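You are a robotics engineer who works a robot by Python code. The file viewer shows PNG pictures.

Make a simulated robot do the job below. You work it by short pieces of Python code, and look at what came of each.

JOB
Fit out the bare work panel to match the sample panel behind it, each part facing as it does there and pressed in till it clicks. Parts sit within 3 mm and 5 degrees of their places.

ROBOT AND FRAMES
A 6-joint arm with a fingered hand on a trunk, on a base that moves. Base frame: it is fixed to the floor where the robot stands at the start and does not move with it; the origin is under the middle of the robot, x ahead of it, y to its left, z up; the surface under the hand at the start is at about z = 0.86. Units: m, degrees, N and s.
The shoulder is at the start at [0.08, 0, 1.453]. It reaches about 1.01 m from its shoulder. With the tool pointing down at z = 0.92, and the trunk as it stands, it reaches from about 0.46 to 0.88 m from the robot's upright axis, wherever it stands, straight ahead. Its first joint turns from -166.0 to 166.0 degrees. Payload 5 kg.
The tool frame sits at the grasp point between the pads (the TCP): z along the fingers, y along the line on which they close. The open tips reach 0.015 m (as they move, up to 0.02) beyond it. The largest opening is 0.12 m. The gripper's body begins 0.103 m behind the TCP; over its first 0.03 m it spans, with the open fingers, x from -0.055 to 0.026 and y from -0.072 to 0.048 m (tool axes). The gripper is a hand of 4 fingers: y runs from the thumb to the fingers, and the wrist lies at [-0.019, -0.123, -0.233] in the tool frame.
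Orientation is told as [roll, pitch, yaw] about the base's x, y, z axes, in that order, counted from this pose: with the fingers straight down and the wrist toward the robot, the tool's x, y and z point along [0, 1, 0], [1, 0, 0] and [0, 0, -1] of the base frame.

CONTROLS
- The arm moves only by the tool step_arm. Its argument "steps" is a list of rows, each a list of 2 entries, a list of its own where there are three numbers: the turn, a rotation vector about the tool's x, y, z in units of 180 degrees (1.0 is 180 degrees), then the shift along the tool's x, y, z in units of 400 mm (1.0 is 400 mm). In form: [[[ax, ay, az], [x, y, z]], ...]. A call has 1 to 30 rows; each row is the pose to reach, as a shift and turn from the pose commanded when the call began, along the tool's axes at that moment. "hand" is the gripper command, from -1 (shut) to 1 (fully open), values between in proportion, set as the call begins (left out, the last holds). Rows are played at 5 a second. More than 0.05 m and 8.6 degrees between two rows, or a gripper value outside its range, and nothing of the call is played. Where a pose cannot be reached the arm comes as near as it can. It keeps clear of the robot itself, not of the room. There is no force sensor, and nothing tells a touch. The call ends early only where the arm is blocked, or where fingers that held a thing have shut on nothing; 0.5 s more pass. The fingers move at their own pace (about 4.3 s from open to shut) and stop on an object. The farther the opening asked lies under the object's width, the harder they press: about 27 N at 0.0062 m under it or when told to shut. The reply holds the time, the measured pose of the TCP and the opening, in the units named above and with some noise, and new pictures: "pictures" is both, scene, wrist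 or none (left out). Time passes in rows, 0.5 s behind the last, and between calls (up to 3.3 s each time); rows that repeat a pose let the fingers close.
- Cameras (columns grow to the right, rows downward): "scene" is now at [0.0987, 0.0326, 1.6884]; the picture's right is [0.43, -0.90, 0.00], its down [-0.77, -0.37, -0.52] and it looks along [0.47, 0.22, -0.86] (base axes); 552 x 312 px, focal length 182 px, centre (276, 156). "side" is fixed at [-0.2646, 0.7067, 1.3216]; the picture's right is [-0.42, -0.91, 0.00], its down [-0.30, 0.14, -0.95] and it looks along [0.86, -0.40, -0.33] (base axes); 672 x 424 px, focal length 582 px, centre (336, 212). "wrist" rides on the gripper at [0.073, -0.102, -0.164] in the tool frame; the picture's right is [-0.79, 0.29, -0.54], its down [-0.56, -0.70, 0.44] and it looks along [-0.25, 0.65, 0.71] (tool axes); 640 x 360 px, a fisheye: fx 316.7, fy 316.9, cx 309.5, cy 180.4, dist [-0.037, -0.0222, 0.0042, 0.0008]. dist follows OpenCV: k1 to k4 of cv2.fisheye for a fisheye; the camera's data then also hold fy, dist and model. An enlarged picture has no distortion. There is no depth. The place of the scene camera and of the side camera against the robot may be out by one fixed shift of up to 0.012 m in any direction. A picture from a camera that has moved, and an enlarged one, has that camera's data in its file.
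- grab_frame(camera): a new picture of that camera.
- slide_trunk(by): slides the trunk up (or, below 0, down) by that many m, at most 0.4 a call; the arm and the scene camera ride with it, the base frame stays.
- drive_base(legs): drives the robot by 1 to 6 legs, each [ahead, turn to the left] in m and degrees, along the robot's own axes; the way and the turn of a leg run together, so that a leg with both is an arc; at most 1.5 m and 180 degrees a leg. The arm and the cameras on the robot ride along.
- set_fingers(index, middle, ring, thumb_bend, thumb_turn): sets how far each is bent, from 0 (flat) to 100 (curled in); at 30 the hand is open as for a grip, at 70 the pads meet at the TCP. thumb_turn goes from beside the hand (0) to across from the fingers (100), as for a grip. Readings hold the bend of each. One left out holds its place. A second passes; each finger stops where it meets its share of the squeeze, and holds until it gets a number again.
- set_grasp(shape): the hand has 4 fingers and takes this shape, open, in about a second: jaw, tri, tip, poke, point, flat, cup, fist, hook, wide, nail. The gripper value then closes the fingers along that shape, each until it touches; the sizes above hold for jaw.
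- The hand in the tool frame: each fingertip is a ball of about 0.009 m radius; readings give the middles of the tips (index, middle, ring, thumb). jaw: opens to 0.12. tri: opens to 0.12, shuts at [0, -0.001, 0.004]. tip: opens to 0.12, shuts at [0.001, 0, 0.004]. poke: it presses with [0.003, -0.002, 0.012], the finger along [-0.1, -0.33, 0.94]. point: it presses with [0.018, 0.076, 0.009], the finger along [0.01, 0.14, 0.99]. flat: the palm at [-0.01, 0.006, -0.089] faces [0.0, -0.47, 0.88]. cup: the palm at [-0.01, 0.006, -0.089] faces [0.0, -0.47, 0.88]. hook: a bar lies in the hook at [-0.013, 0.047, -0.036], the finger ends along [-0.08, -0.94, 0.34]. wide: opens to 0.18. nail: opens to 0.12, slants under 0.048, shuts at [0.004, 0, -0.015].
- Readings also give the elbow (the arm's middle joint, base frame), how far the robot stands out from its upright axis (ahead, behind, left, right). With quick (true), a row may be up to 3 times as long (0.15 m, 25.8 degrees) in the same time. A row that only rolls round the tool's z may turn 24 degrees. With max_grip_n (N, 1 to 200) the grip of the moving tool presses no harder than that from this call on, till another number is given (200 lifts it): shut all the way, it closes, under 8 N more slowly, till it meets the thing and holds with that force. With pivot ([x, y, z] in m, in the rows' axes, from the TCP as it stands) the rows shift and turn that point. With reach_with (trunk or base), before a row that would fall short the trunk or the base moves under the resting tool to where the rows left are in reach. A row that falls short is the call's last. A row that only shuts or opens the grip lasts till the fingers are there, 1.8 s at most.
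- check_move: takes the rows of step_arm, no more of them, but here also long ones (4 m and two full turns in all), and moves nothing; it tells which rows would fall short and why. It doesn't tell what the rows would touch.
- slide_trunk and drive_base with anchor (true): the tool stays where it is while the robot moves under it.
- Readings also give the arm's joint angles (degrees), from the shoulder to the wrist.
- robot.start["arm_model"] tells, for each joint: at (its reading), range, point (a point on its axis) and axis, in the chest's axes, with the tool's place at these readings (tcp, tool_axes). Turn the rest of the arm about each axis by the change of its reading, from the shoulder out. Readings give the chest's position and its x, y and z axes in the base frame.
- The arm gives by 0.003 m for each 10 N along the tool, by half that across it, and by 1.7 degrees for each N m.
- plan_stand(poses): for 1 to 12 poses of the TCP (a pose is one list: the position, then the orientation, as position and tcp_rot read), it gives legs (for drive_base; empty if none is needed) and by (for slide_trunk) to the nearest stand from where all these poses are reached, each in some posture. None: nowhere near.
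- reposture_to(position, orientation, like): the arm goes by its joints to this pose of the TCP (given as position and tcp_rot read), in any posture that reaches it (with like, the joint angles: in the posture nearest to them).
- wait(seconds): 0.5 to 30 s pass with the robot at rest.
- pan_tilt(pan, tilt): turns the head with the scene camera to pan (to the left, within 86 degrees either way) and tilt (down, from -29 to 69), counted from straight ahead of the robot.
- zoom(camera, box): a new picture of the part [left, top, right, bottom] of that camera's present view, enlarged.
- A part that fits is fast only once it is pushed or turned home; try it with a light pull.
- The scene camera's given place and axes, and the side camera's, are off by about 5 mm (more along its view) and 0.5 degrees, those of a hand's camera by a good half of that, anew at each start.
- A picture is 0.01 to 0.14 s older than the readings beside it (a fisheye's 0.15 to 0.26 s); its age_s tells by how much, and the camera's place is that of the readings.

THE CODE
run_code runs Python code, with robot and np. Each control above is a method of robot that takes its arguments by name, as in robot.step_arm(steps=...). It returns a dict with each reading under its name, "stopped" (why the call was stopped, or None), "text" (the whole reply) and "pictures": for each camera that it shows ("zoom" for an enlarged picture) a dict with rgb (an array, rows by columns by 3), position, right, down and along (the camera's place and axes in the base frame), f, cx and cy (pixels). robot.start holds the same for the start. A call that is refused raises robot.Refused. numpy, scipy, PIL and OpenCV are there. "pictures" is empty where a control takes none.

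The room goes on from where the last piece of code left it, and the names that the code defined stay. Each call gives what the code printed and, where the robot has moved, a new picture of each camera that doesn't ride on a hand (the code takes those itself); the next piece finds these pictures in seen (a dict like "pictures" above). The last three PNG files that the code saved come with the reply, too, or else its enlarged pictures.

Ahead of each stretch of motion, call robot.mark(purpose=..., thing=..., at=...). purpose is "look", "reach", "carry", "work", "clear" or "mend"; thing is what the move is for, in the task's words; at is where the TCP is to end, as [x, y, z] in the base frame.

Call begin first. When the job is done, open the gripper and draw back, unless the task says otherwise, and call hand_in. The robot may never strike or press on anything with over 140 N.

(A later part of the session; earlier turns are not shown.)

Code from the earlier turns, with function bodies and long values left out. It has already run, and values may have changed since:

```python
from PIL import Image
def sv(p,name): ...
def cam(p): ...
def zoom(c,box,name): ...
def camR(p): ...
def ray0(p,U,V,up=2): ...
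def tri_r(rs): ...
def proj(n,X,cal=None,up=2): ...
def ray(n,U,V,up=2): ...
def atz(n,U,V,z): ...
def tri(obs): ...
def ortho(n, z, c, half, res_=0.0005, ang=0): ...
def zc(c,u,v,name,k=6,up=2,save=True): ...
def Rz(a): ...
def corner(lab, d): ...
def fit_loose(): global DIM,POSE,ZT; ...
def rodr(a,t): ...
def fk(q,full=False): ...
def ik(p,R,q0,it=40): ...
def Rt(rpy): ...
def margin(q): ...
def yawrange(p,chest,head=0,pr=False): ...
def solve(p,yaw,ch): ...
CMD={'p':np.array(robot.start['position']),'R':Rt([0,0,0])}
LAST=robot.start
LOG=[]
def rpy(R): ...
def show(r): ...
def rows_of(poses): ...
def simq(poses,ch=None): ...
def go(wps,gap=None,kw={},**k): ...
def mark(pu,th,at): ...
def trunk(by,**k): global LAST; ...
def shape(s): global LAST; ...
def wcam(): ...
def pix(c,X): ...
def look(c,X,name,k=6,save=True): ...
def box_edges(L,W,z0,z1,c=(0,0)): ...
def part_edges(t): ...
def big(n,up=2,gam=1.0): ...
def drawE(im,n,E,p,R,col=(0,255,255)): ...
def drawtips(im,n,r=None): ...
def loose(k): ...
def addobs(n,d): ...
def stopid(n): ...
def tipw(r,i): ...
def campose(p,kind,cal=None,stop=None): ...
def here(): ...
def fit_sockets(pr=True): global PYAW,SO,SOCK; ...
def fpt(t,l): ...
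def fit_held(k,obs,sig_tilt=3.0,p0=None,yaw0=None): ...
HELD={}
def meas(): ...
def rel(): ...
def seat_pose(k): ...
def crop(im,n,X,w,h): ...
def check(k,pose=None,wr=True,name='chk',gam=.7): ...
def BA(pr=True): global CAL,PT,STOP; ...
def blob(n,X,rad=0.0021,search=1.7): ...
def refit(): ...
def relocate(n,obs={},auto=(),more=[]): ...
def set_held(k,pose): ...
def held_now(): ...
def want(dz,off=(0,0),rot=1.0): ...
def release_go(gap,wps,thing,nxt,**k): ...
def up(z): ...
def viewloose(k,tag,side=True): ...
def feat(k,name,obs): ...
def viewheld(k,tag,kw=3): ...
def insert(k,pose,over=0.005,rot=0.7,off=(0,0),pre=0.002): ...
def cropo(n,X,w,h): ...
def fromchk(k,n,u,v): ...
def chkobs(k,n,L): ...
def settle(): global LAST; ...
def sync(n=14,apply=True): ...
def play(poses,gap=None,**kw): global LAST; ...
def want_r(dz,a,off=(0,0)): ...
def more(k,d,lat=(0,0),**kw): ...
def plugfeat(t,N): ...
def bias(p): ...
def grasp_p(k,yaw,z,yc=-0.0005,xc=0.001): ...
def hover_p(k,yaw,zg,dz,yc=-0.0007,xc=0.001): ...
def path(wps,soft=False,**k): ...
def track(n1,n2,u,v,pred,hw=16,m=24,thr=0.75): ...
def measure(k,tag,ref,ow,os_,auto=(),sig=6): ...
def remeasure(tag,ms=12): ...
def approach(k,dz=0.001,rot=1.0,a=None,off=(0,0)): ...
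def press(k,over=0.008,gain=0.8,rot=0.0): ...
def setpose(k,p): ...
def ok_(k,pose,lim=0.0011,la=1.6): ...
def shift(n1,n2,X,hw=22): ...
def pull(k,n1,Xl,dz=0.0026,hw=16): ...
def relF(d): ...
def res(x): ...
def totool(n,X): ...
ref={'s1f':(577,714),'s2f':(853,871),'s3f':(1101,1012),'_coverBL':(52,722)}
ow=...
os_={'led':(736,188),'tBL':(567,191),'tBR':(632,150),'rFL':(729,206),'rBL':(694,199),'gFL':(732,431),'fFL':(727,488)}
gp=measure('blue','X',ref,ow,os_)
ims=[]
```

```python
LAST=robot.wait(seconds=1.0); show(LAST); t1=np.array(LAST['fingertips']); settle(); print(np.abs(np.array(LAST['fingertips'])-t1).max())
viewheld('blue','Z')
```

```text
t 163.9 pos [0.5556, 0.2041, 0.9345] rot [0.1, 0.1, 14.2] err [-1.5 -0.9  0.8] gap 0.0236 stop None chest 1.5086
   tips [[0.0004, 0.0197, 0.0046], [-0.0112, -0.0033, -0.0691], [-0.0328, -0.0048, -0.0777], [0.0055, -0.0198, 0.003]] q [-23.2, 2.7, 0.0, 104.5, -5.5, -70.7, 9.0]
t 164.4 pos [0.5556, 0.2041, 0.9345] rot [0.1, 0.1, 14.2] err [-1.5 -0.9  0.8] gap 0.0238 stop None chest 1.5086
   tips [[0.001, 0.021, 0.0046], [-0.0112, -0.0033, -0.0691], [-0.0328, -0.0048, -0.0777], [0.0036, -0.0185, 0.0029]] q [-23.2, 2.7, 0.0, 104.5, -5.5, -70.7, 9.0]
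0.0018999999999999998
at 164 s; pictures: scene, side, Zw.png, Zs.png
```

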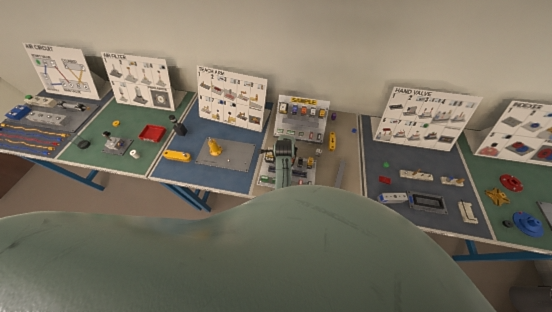

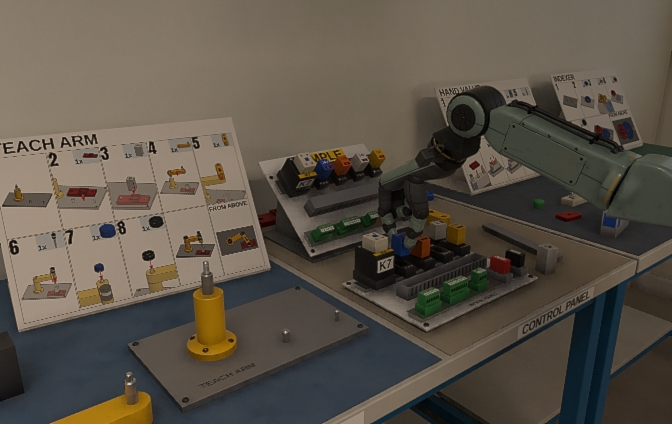

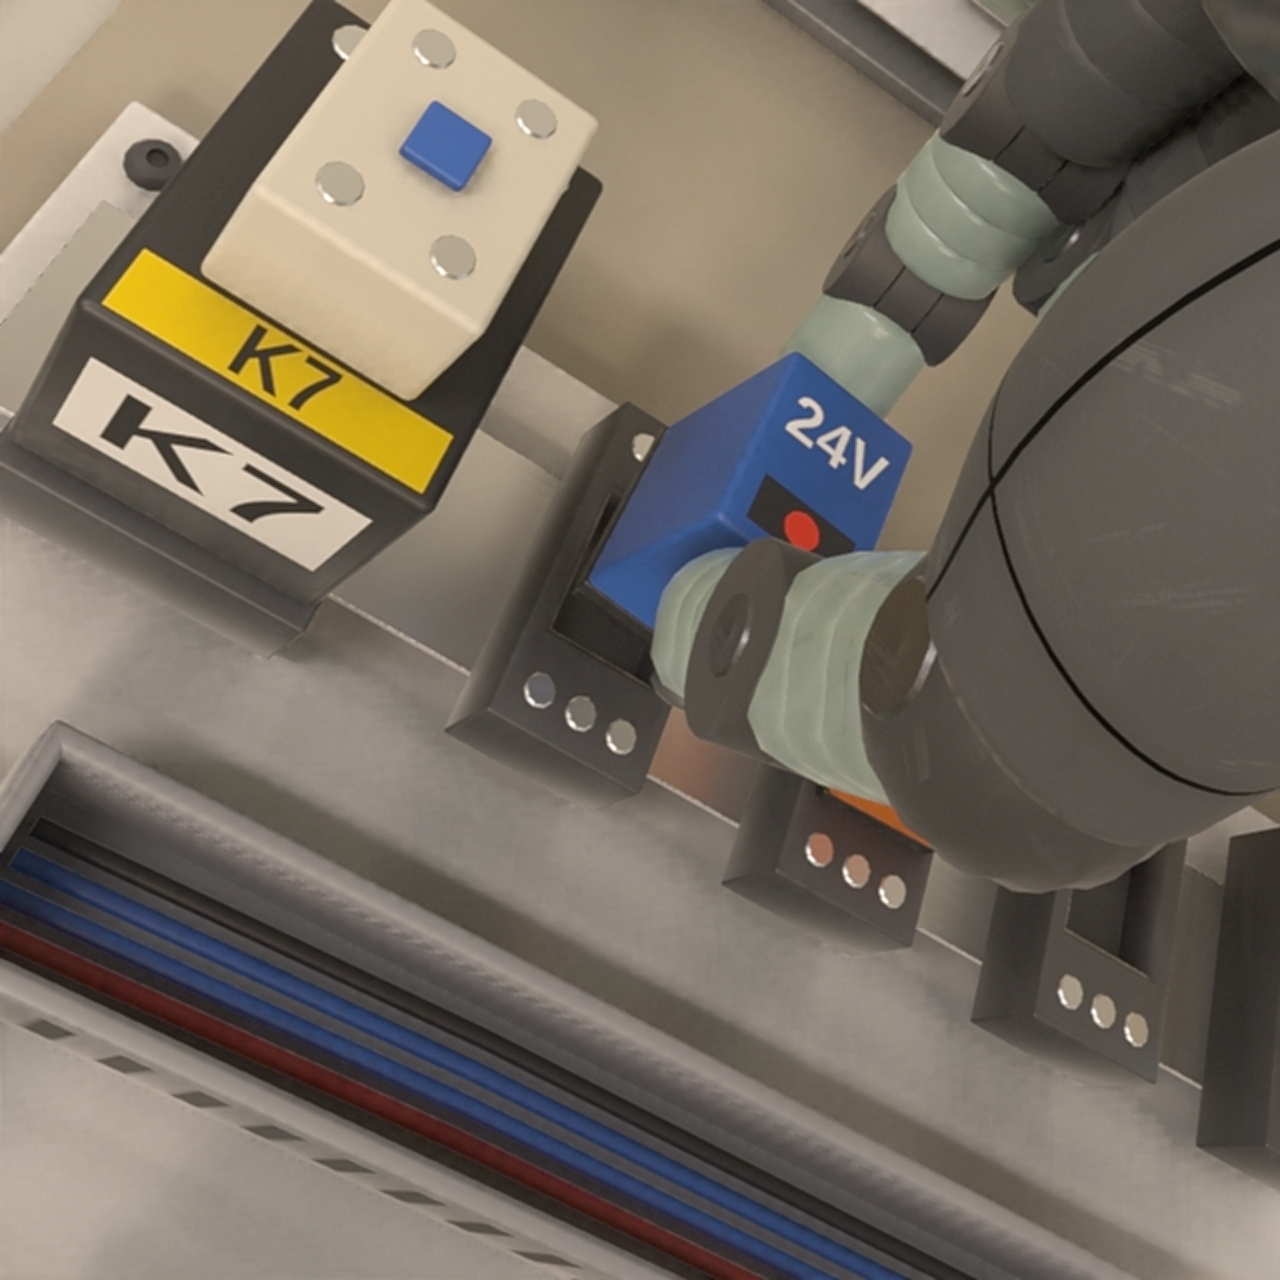

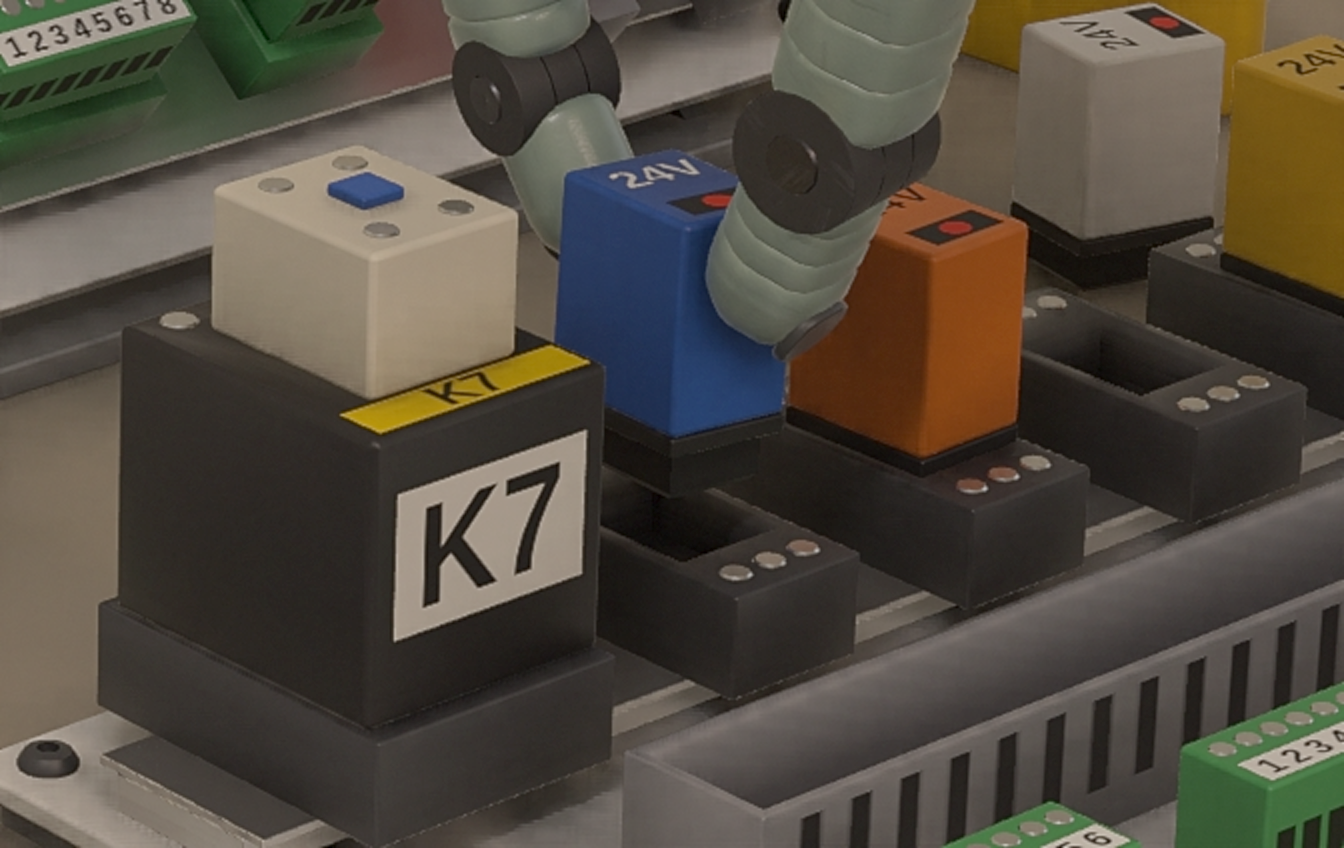

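```python
def rest(nmax=5,tol=0.0005):
    global LAST
    for i in range(nmax):
        t1=np.array(LAST['fingertips']); LAST=robot.wait(seconds=0.7); show(LAST)
        if np.abs(np.array(LAST['fingertips'])-t1).max()<tol: return True
    return False
print(rest()); viewheld('blue','a1')
```

```text
t 165.1 pos [0.5556, 0.2041, 0.9345] rot [0.1, 0.1, 14.2] err [-1.5 -0.9  0.8] gap 0.0234 stop None chest 1.5086
   tips [[0.001, 0.021, 0.0046], [-0.0112, -0.0033, -0.0691], [-0.0328, -0.0048, -0.0777], [0.0012, -0.019, 0.0025]] q [-23.2, 2.7, 0.0, 104.5, -5.5, -70.7, 9.0]
t 165.8 pos [0.5556, 0.2041, 0.9345] rot [0.1, 0.1, 14.2] err [-1.5 -0.9  0.8] gap 0.0234 stop None chest 1.5086
   tips [[0.001, 0.021, 0.0046], [-0.0112, -0.0033, -0.0691], [-0.0328, -0.0048, -0.0777], [0.0012, -0.019, 0.0025]] q [-23.2, 2.7, 0.0, 104.5, -5.5, -70.7, 9.0]
True
at 166 s; pictures: scene, side, a1w.png, a1s.png
```

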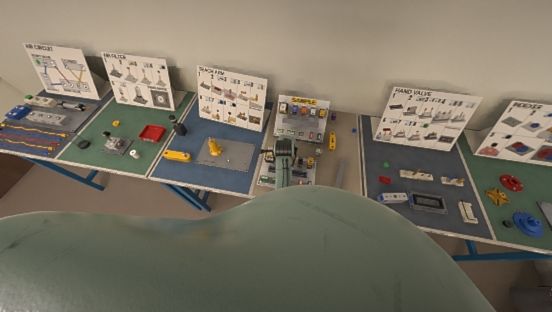

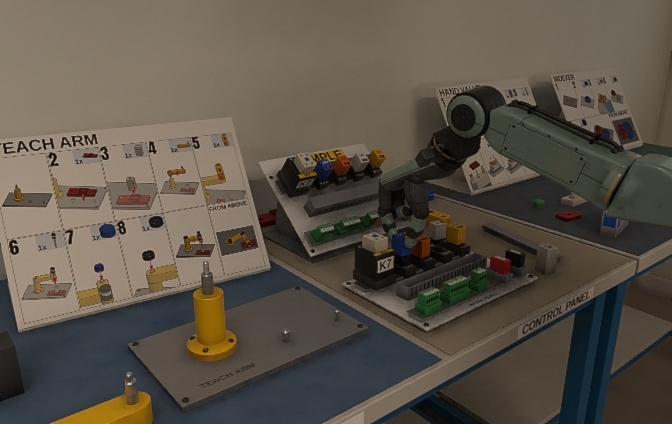

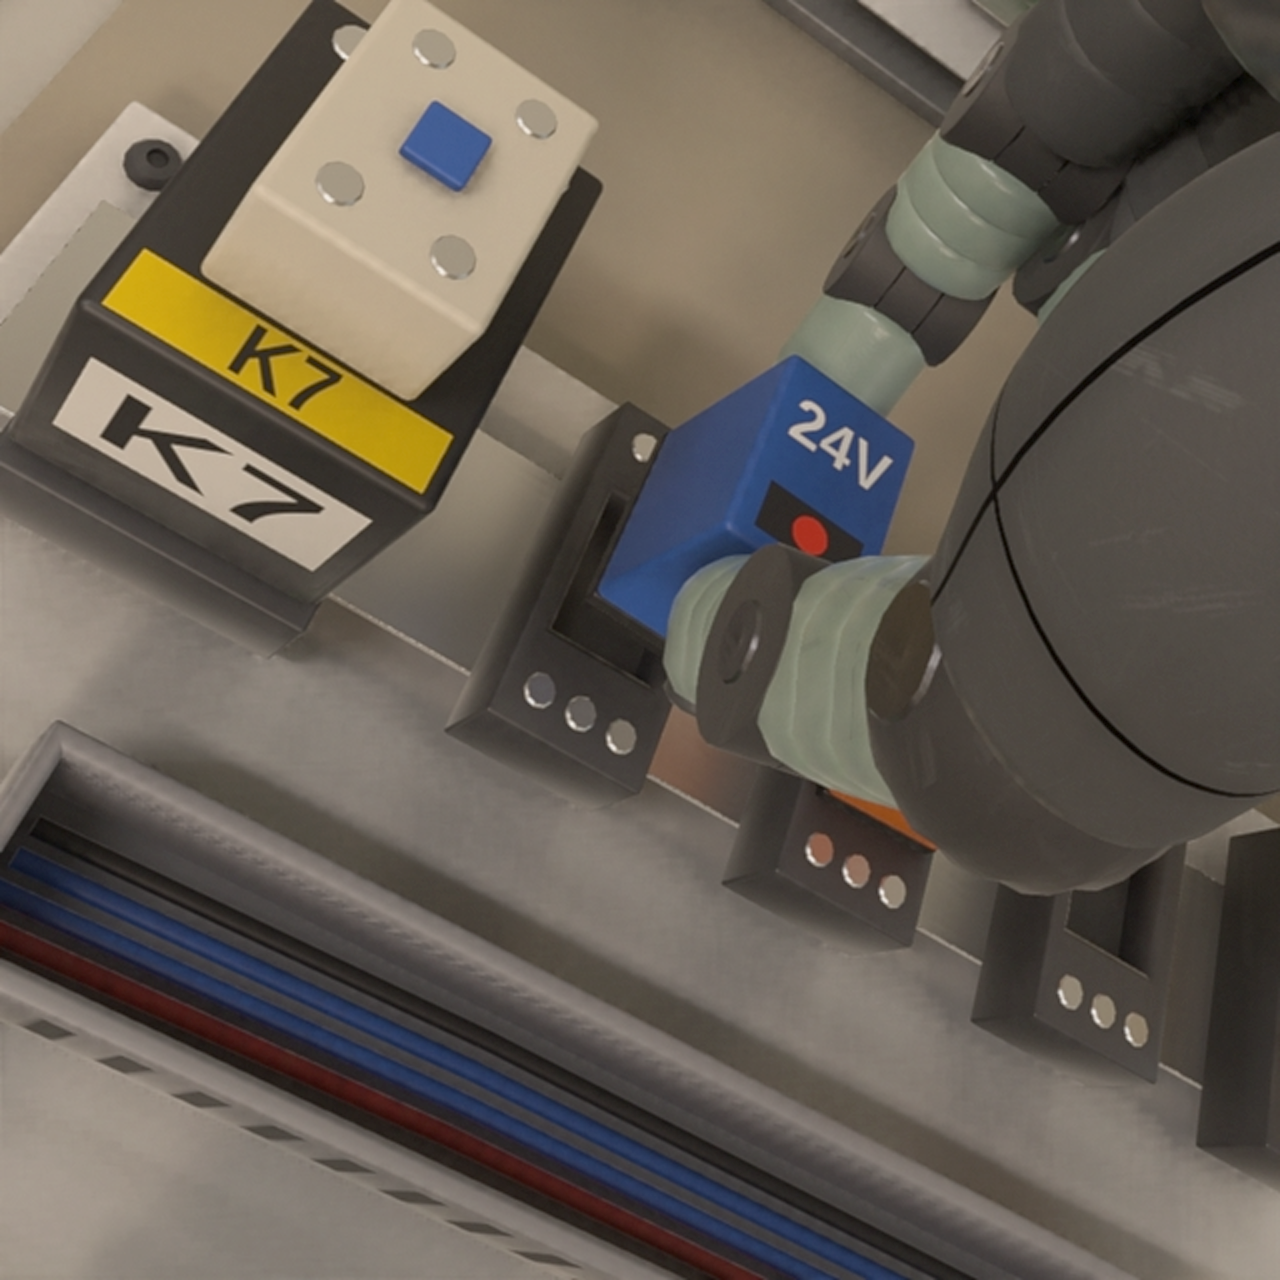

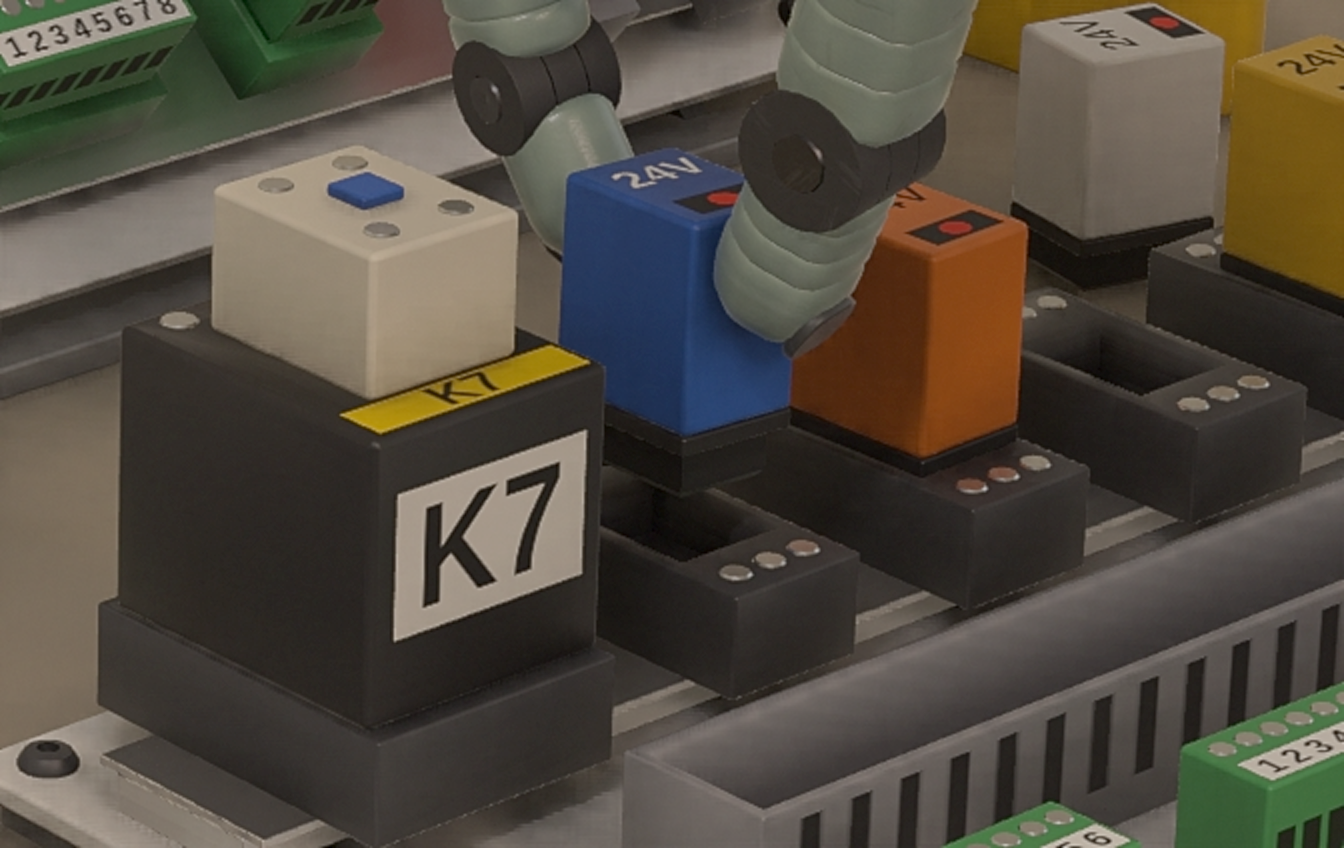

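```python
ref={'s1f':(580,713),'s2f':(856,870),'s3f':(1103,1010),'_coverBL':(57,720)}
ow={'led':(810,535),'rBL':(772,480),'rBR':(863,544),'rFL':(754,524),'tBL':(794,353),'tBR':(916,440),'gBL':(666,433),'gFL':(597,591),'tFL':(727,523)}
os_={'led':(722,198),'tBL':(567,172),'tBR':(673,147),'rFL':(697,215),'rBL':(674,202),'gFL':(685,437),'gFR':(791,407),'tFL':(692,231)}
gp=measure('blue','a1',ref,ow,os_)
if ok_('blue',gp,0.004,7):
    approach('blue',rot=0.9); gp=remeasure('a2')
```

```text
reloc a1w ['s1f', 's2f', 's3f', '_coverBL'] [ 0.31 -0.3   1.23] [ 1.   0.6 -0.1 -0.4 -0.5 -0.4 -0.6  0.2]
blue foot vs socket (back,left,up) mm [-0.13  0.49  9.75] rot [ 1.55  0.47 -1.07] sd [0.24 0.24 0.16 0.3  0.29 0.31]
   res [ 1 -1 -1  0  1 -1  1 -1 -2 -1  1  2  2 -2 -1  3 -2  0  2  0 -1  3  0 -1  5 -1 -3  0 -1  3  0  1  2 -4]
to (array([0.5568, 0.2054, 0.925 ]), array([-1.3958, -0.4079, 15.3878]))
t 166.7 pos [0.5562, 0.207, 0.9248] rot [-1.4, -0.3, 15.4] err [-0.6  1.6 -0.2] gap 0.0234 stop None chest 1.5087
   tips [[0.001, 0.021, 0.0046], [-0.0112, -0.0033, -0.0691], [-0.0328, -0.0048, -0.0777], [0.0012, -0.019, 0.0025]] q [-23.9, 2.5, 0.0, 103.1, -6.7, -69.1, 8.3]
t 167.2 pos [0.5562, 0.2069, 0.9248] rot [-1.4, -0.3, 15.4] err [-0.6  1.5 -0.2] gap 0.0234 stop None chest 1.5086
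   tips [[0.001, 0.021, 0.0046], [-0.0112, -0.0033, -0.0691], [-0.0328, -0.0048, -0.0777], [0.0012, -0.019, 0.0025]] q [-23.9, 2.5, 0.0, 103.2, -6.7, -69.0, 8.3]
reloc a2w ['s1f', 's2f', 's3f'] [0.71 0.04 1.74] [ 0.7  0.4 -0.2 -0.4 -0.4 -0. ]
['w:led', 'w:rBL', 'w:rBR', 'w:rFL', 'w:tBL', 'w:tBR', 'w:gFL', 'w:tFL', 's:led', 's:tBL', 's:tBR', 's:rFL', 's:rBL', 's:gFL', 's:tFL']
blue foot vs socket (back,left,up) mm [ 0.85 -0.47  0.59] rot [-0.6  -0.27  0.53] sd [0.29 0.32 0.21 0.43 0.39 0.35]
   res [ 1 -1  0  1  1 -1  1  0 -1 -1  3  2 -1  1 -3 -1  1  0 -1  3  0 -3  5  0 -2  0 -2  3  2 -3]
at 167 s; pictures: scene, side, chk.png
```

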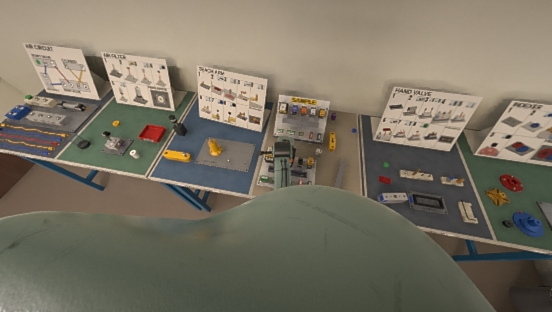

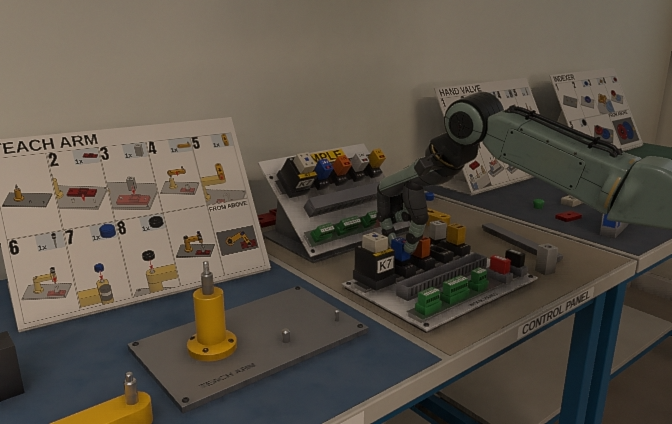

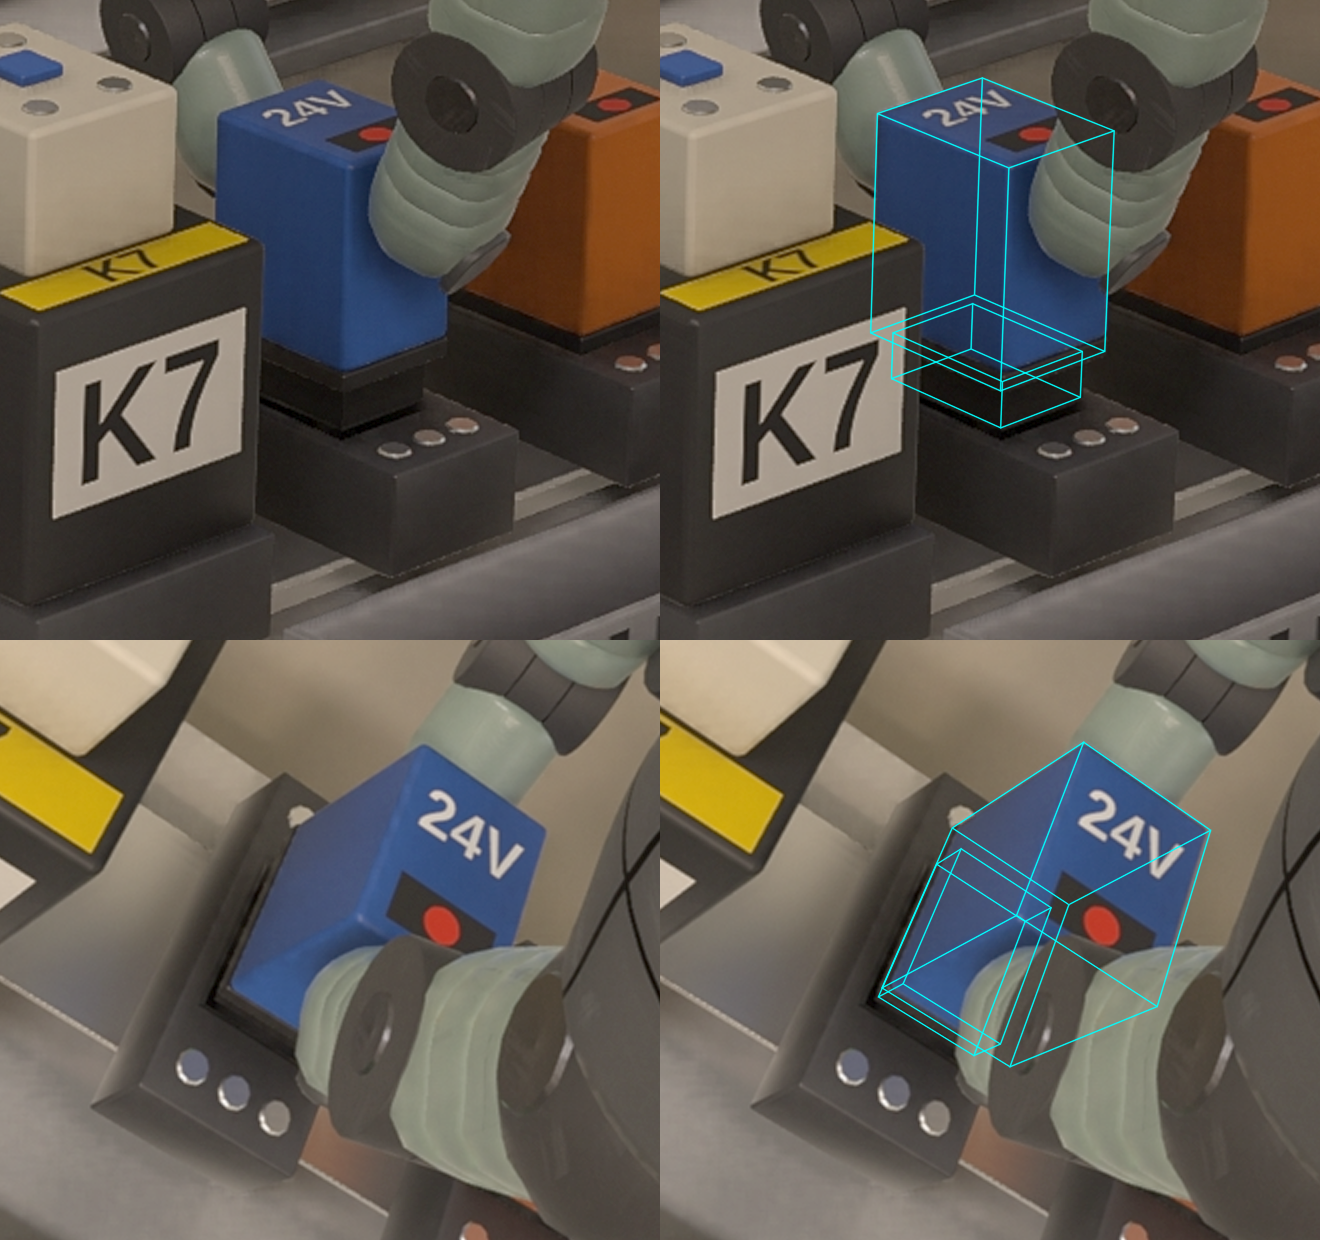

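```python
if ok_('blue',gp): n1=press('blue',over=0.009)
```

```text
t 169.0 pos [0.5568, 0.2045, 0.9164] rot [-1.3, -0.8, 15.4] err [ 0.7 -1.1  8.5] gap 0.0239 stop None chest 1.5092
   tips [[0.001, 0.021, 0.0046], [-0.0112, -0.0033, -0.0691], [-0.0328, -0.0048, -0.0777], [0.0001, -0.0191, 0.0028]] q [-23.9, 2.2, 0.0, 101.7, -6.8, -66.8, 8.7]
[1.0, 0.0, 0.0015]
at 169 s; pictures: scene, side, chk.png
```

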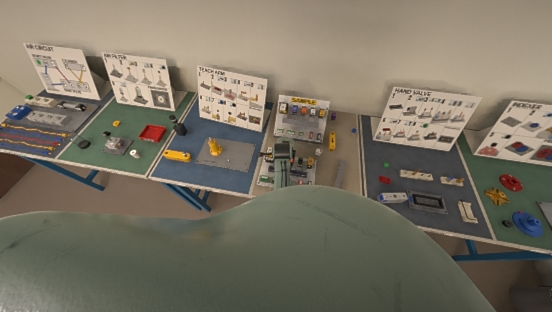

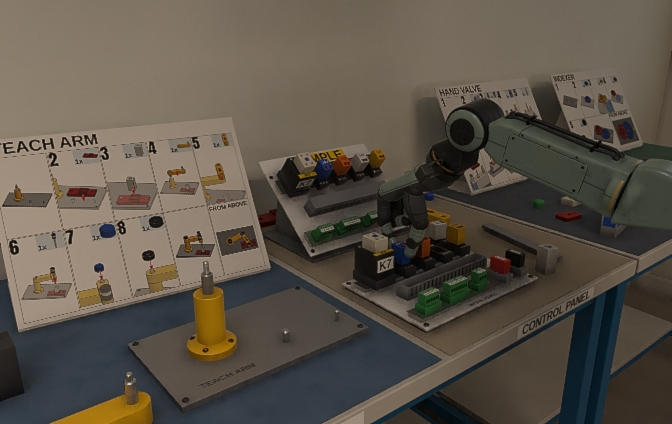

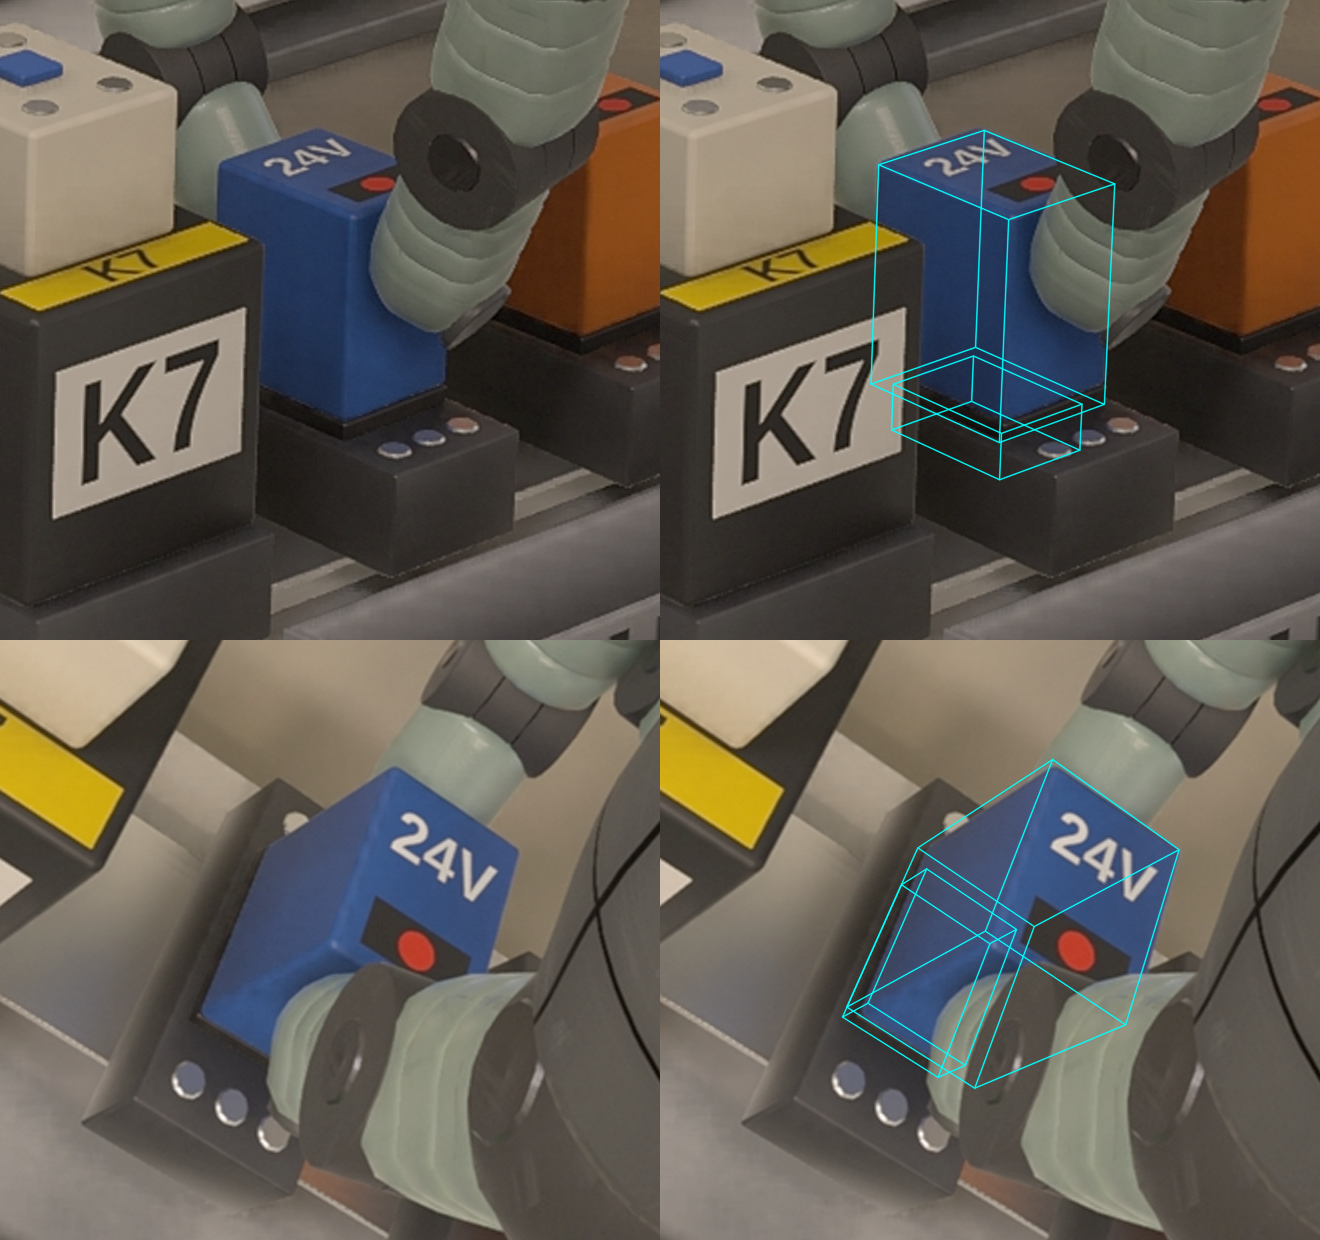

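```python
okp=pull('blue',n1,[.004,0,.043]); print(okp)
for k in('blue','orange','yellow'):
    print(k, np.round(Rz(PYAW).T@(SOCK[k]-SOCK['blue'])*1000,2))
```

```text
t 170.3 pos [0.5559, 0.2048, 0.9178] rot [-1.4, -0.4, 15.5] err [-0.2 -0.8 -1.7] gap 0.0239 stop None chest 1.5091
   tips [[0.001, 0.021, 0.0046], [-0.0112, -0.0033, -0.0691], [-0.0328, -0.0048, -0.0777], [0.0001, -0.0191, 0.0028]] q [-23.9, 2.1, 0.0, 102.4, -6.8, -67.7, 8.5]
chest tilt [1.0, 0.0, -0.0006]
  moved right 0.00 up -0.00 mm (match 0.99)
True
blue [0. 0. 0.]
orange [  0.01 -50.12   0.  ]
yellow [   0.03 -150.31    0.  ]
at 170 s; pictures: scene, side, chk.png
```

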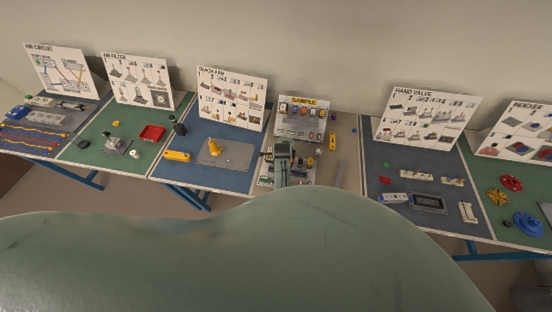

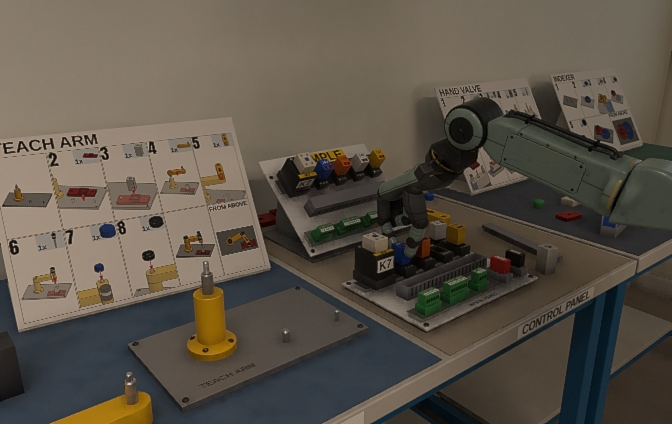

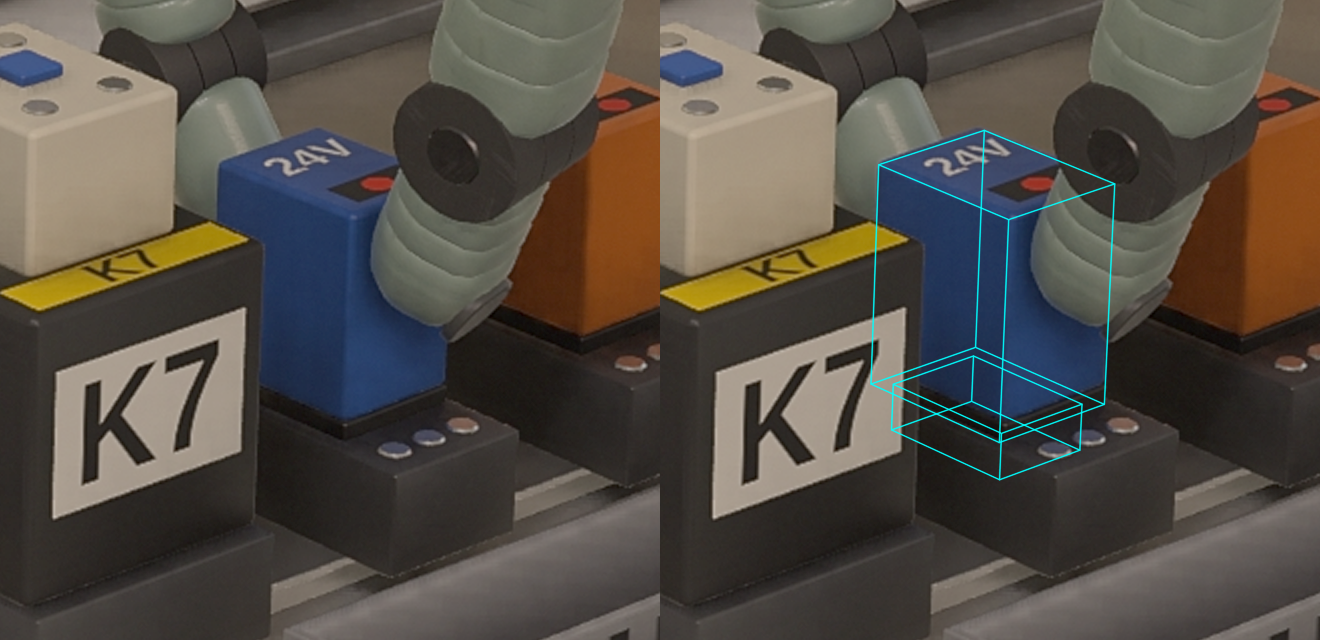

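```python
print([k for k in SOCK]); 
look('side',np.r_[0.72,0.08,0.90],'b0s',save=False); Image.fromarray(big('b0s',gam=.65)).save('b0s.png')
print([ (np.round(p,3).tolist(), r['fingertips'][1:3]) for p,R,r in LOG[-9:-4]])
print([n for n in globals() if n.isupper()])
look('side',CMD['p']+[0,0,0.03],'b1s',save=False); Image.fromarray(big('b1s',gam=.65)).save('b1s.png')
```

```text
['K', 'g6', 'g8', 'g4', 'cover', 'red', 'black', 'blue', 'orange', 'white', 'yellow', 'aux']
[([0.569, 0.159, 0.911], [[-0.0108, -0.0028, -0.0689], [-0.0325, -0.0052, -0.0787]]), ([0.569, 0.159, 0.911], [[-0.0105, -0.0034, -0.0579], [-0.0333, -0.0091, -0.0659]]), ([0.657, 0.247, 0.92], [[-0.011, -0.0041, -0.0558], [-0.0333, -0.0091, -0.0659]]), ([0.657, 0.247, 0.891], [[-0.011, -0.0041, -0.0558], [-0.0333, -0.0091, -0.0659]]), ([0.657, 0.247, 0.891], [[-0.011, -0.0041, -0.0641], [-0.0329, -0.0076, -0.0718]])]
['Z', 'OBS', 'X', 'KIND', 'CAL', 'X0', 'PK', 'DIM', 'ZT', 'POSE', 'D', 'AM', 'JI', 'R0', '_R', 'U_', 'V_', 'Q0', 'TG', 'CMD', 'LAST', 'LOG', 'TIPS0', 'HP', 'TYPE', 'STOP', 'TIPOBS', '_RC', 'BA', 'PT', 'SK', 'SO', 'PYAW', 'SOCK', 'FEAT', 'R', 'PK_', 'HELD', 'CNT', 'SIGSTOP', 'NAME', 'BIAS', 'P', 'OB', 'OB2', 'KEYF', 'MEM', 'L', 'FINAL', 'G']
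at 170 s; pictures: b0s.png, b1s.png
```

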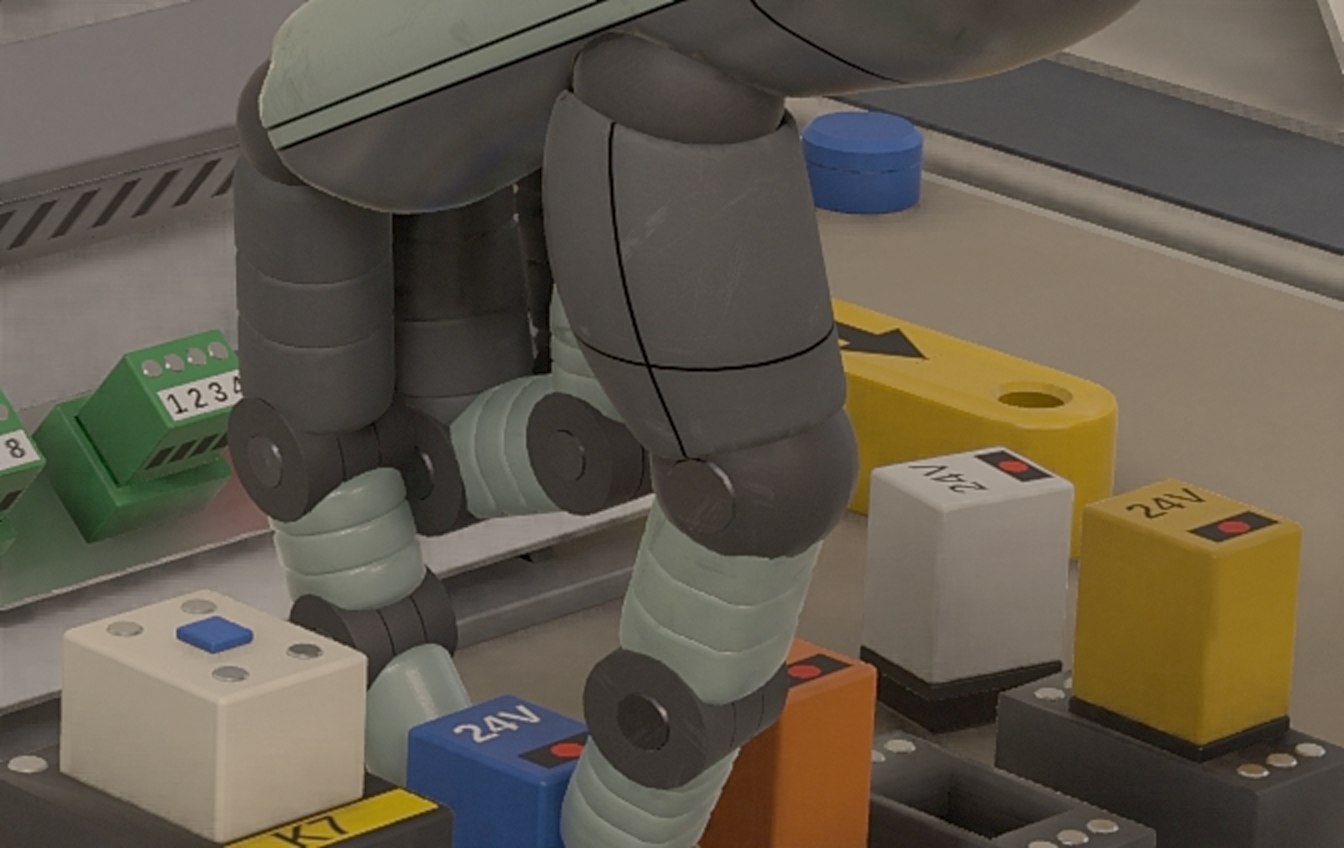

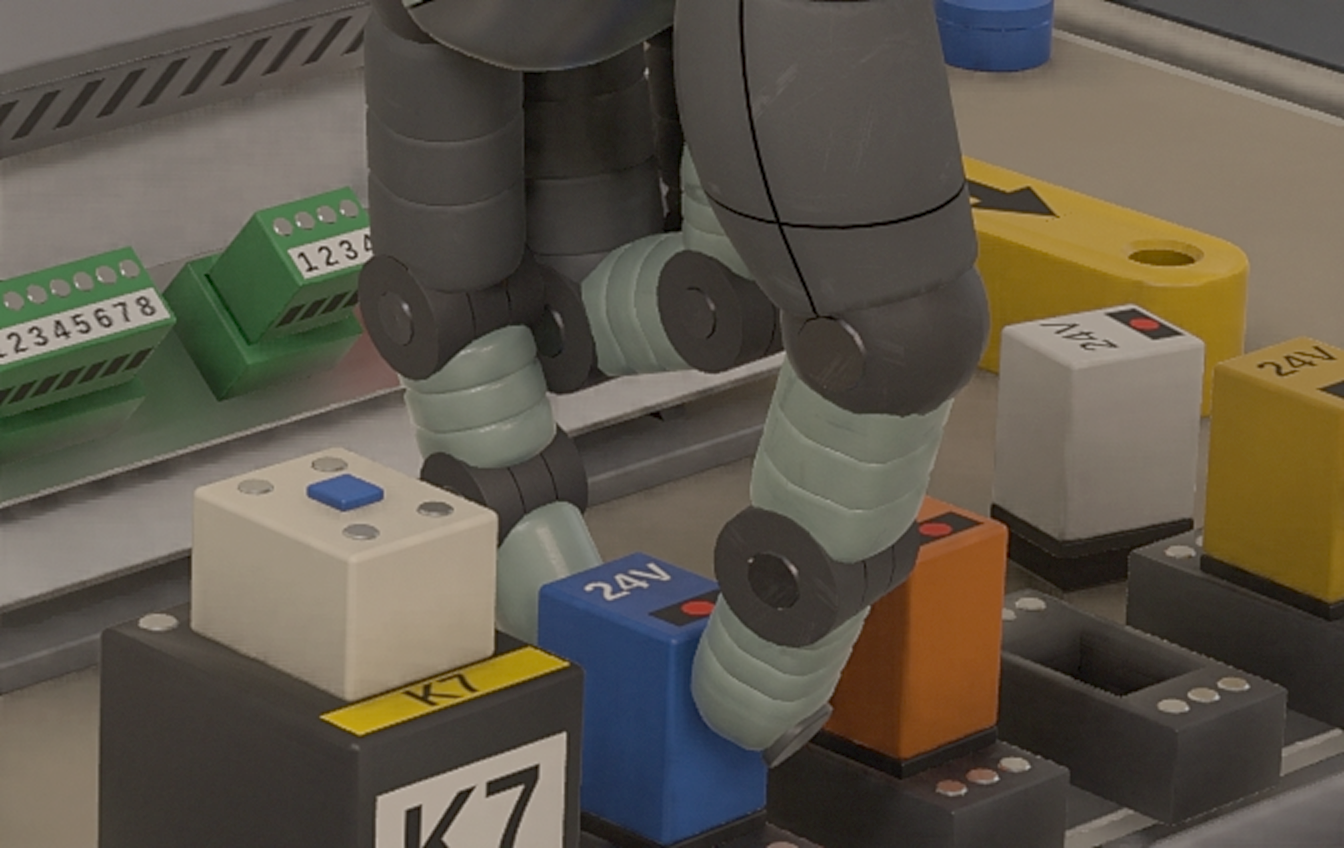

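```python
a=tri([('W1s',379,316),('W1w',640,428)]); print('plug label',a)
b=tri([('W1s',1283,133),('W1w',1178,1167)]); print('red top FL',b)
c=tri([('W1s',1228,197),('W1w',1083,1068)]); print('red bottom FL',c)
# knuckles in tool frame by ray-plane
def intool(n,u,v,xt,p,R):
    o,d=ray(n,u,v); o=R.T@(o-p); d=R.T@d; return o+d*(xt-o[0])/d[0]
p=np.array(LAST['position']); R=CMD['R']
print('index PIP',intool('b1s',393,318,0.014,p,R),'mid PIP',intool('b1s',548,333,-0.005,p,R),'mid DIP',intool('b1s',696,313,-0.004,p,R))
print(SOCK['black']-SOCK['red'])
```

```text
plug label (array([0.7005, 0.3003, 0.9164]), [np.float64(0.000650039950461137), np.float64(0.0006500399504611109)])
red top FL (array([0.7412, 0.1027, 0.9084]), [np.float64(0.006667902532668418), np.float64(0.006667902532668364)])
red bottom FL (array([0.7553, 0.1117, 0.8906]), [np.float64(0.0005790874537883477), np.float64(0.000579087453788363)])
index PIP [ 0.014   0.0446 -0.0392] mid PIP [-0.005   0.0311 -0.0358] mid DIP [-0.004   0.0002 -0.0482]
[ 0.0109 -0.0427 -0.    ]
at 170 s; pictures: none, as the robot has not moved
```

```python
yw=POSE['white'][2]
hw_=grasp_p('white',yw,0.922,yc=0)
release_go(0.042,[up(0.95),(np.r_[hw_[:2],0.945],yw),(hw_,yw)],'blue','white',blend=0.015,soft=True)
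viewloose('white','b2')
```

```text
t 171.8 pos [0.5561, 0.2049, 0.9214] rot [-1.4, -0.4, 15.5] err [ 0.  -0.7  1.9] gap 0.0426 stop None chest 1.5085
   tips [[-0.0005, 0.0314, 0.0052], [-0.012, -0.0045, -0.0569], [-0.033, -0.0082, -0.0663], [0.0005, -0.031, 0.0031]] q [-23.9, 2.2, 0.0, 102.5, -6.8, -68.0, 8.5]
t 174.9 pos [0.6836, 0.0401, 0.9233] rot [-0.1, -0.1, 88.4] err [-2.  -0.5  1.1] gap 0.0424 stop None chest 1.5085
   tips [[-0.0005, 0.0314, 0.0052], [-0.0132, -0.0042, -0.0555], [-0.0327, -0.0086, -0.0662], [0.0005, -0.031, 0.0031]] q [7.7, 39.8, 0.0, 45.6, 36.8, -90.0, -97.7]
at 175 s; pictures: scene, side, v.png
```

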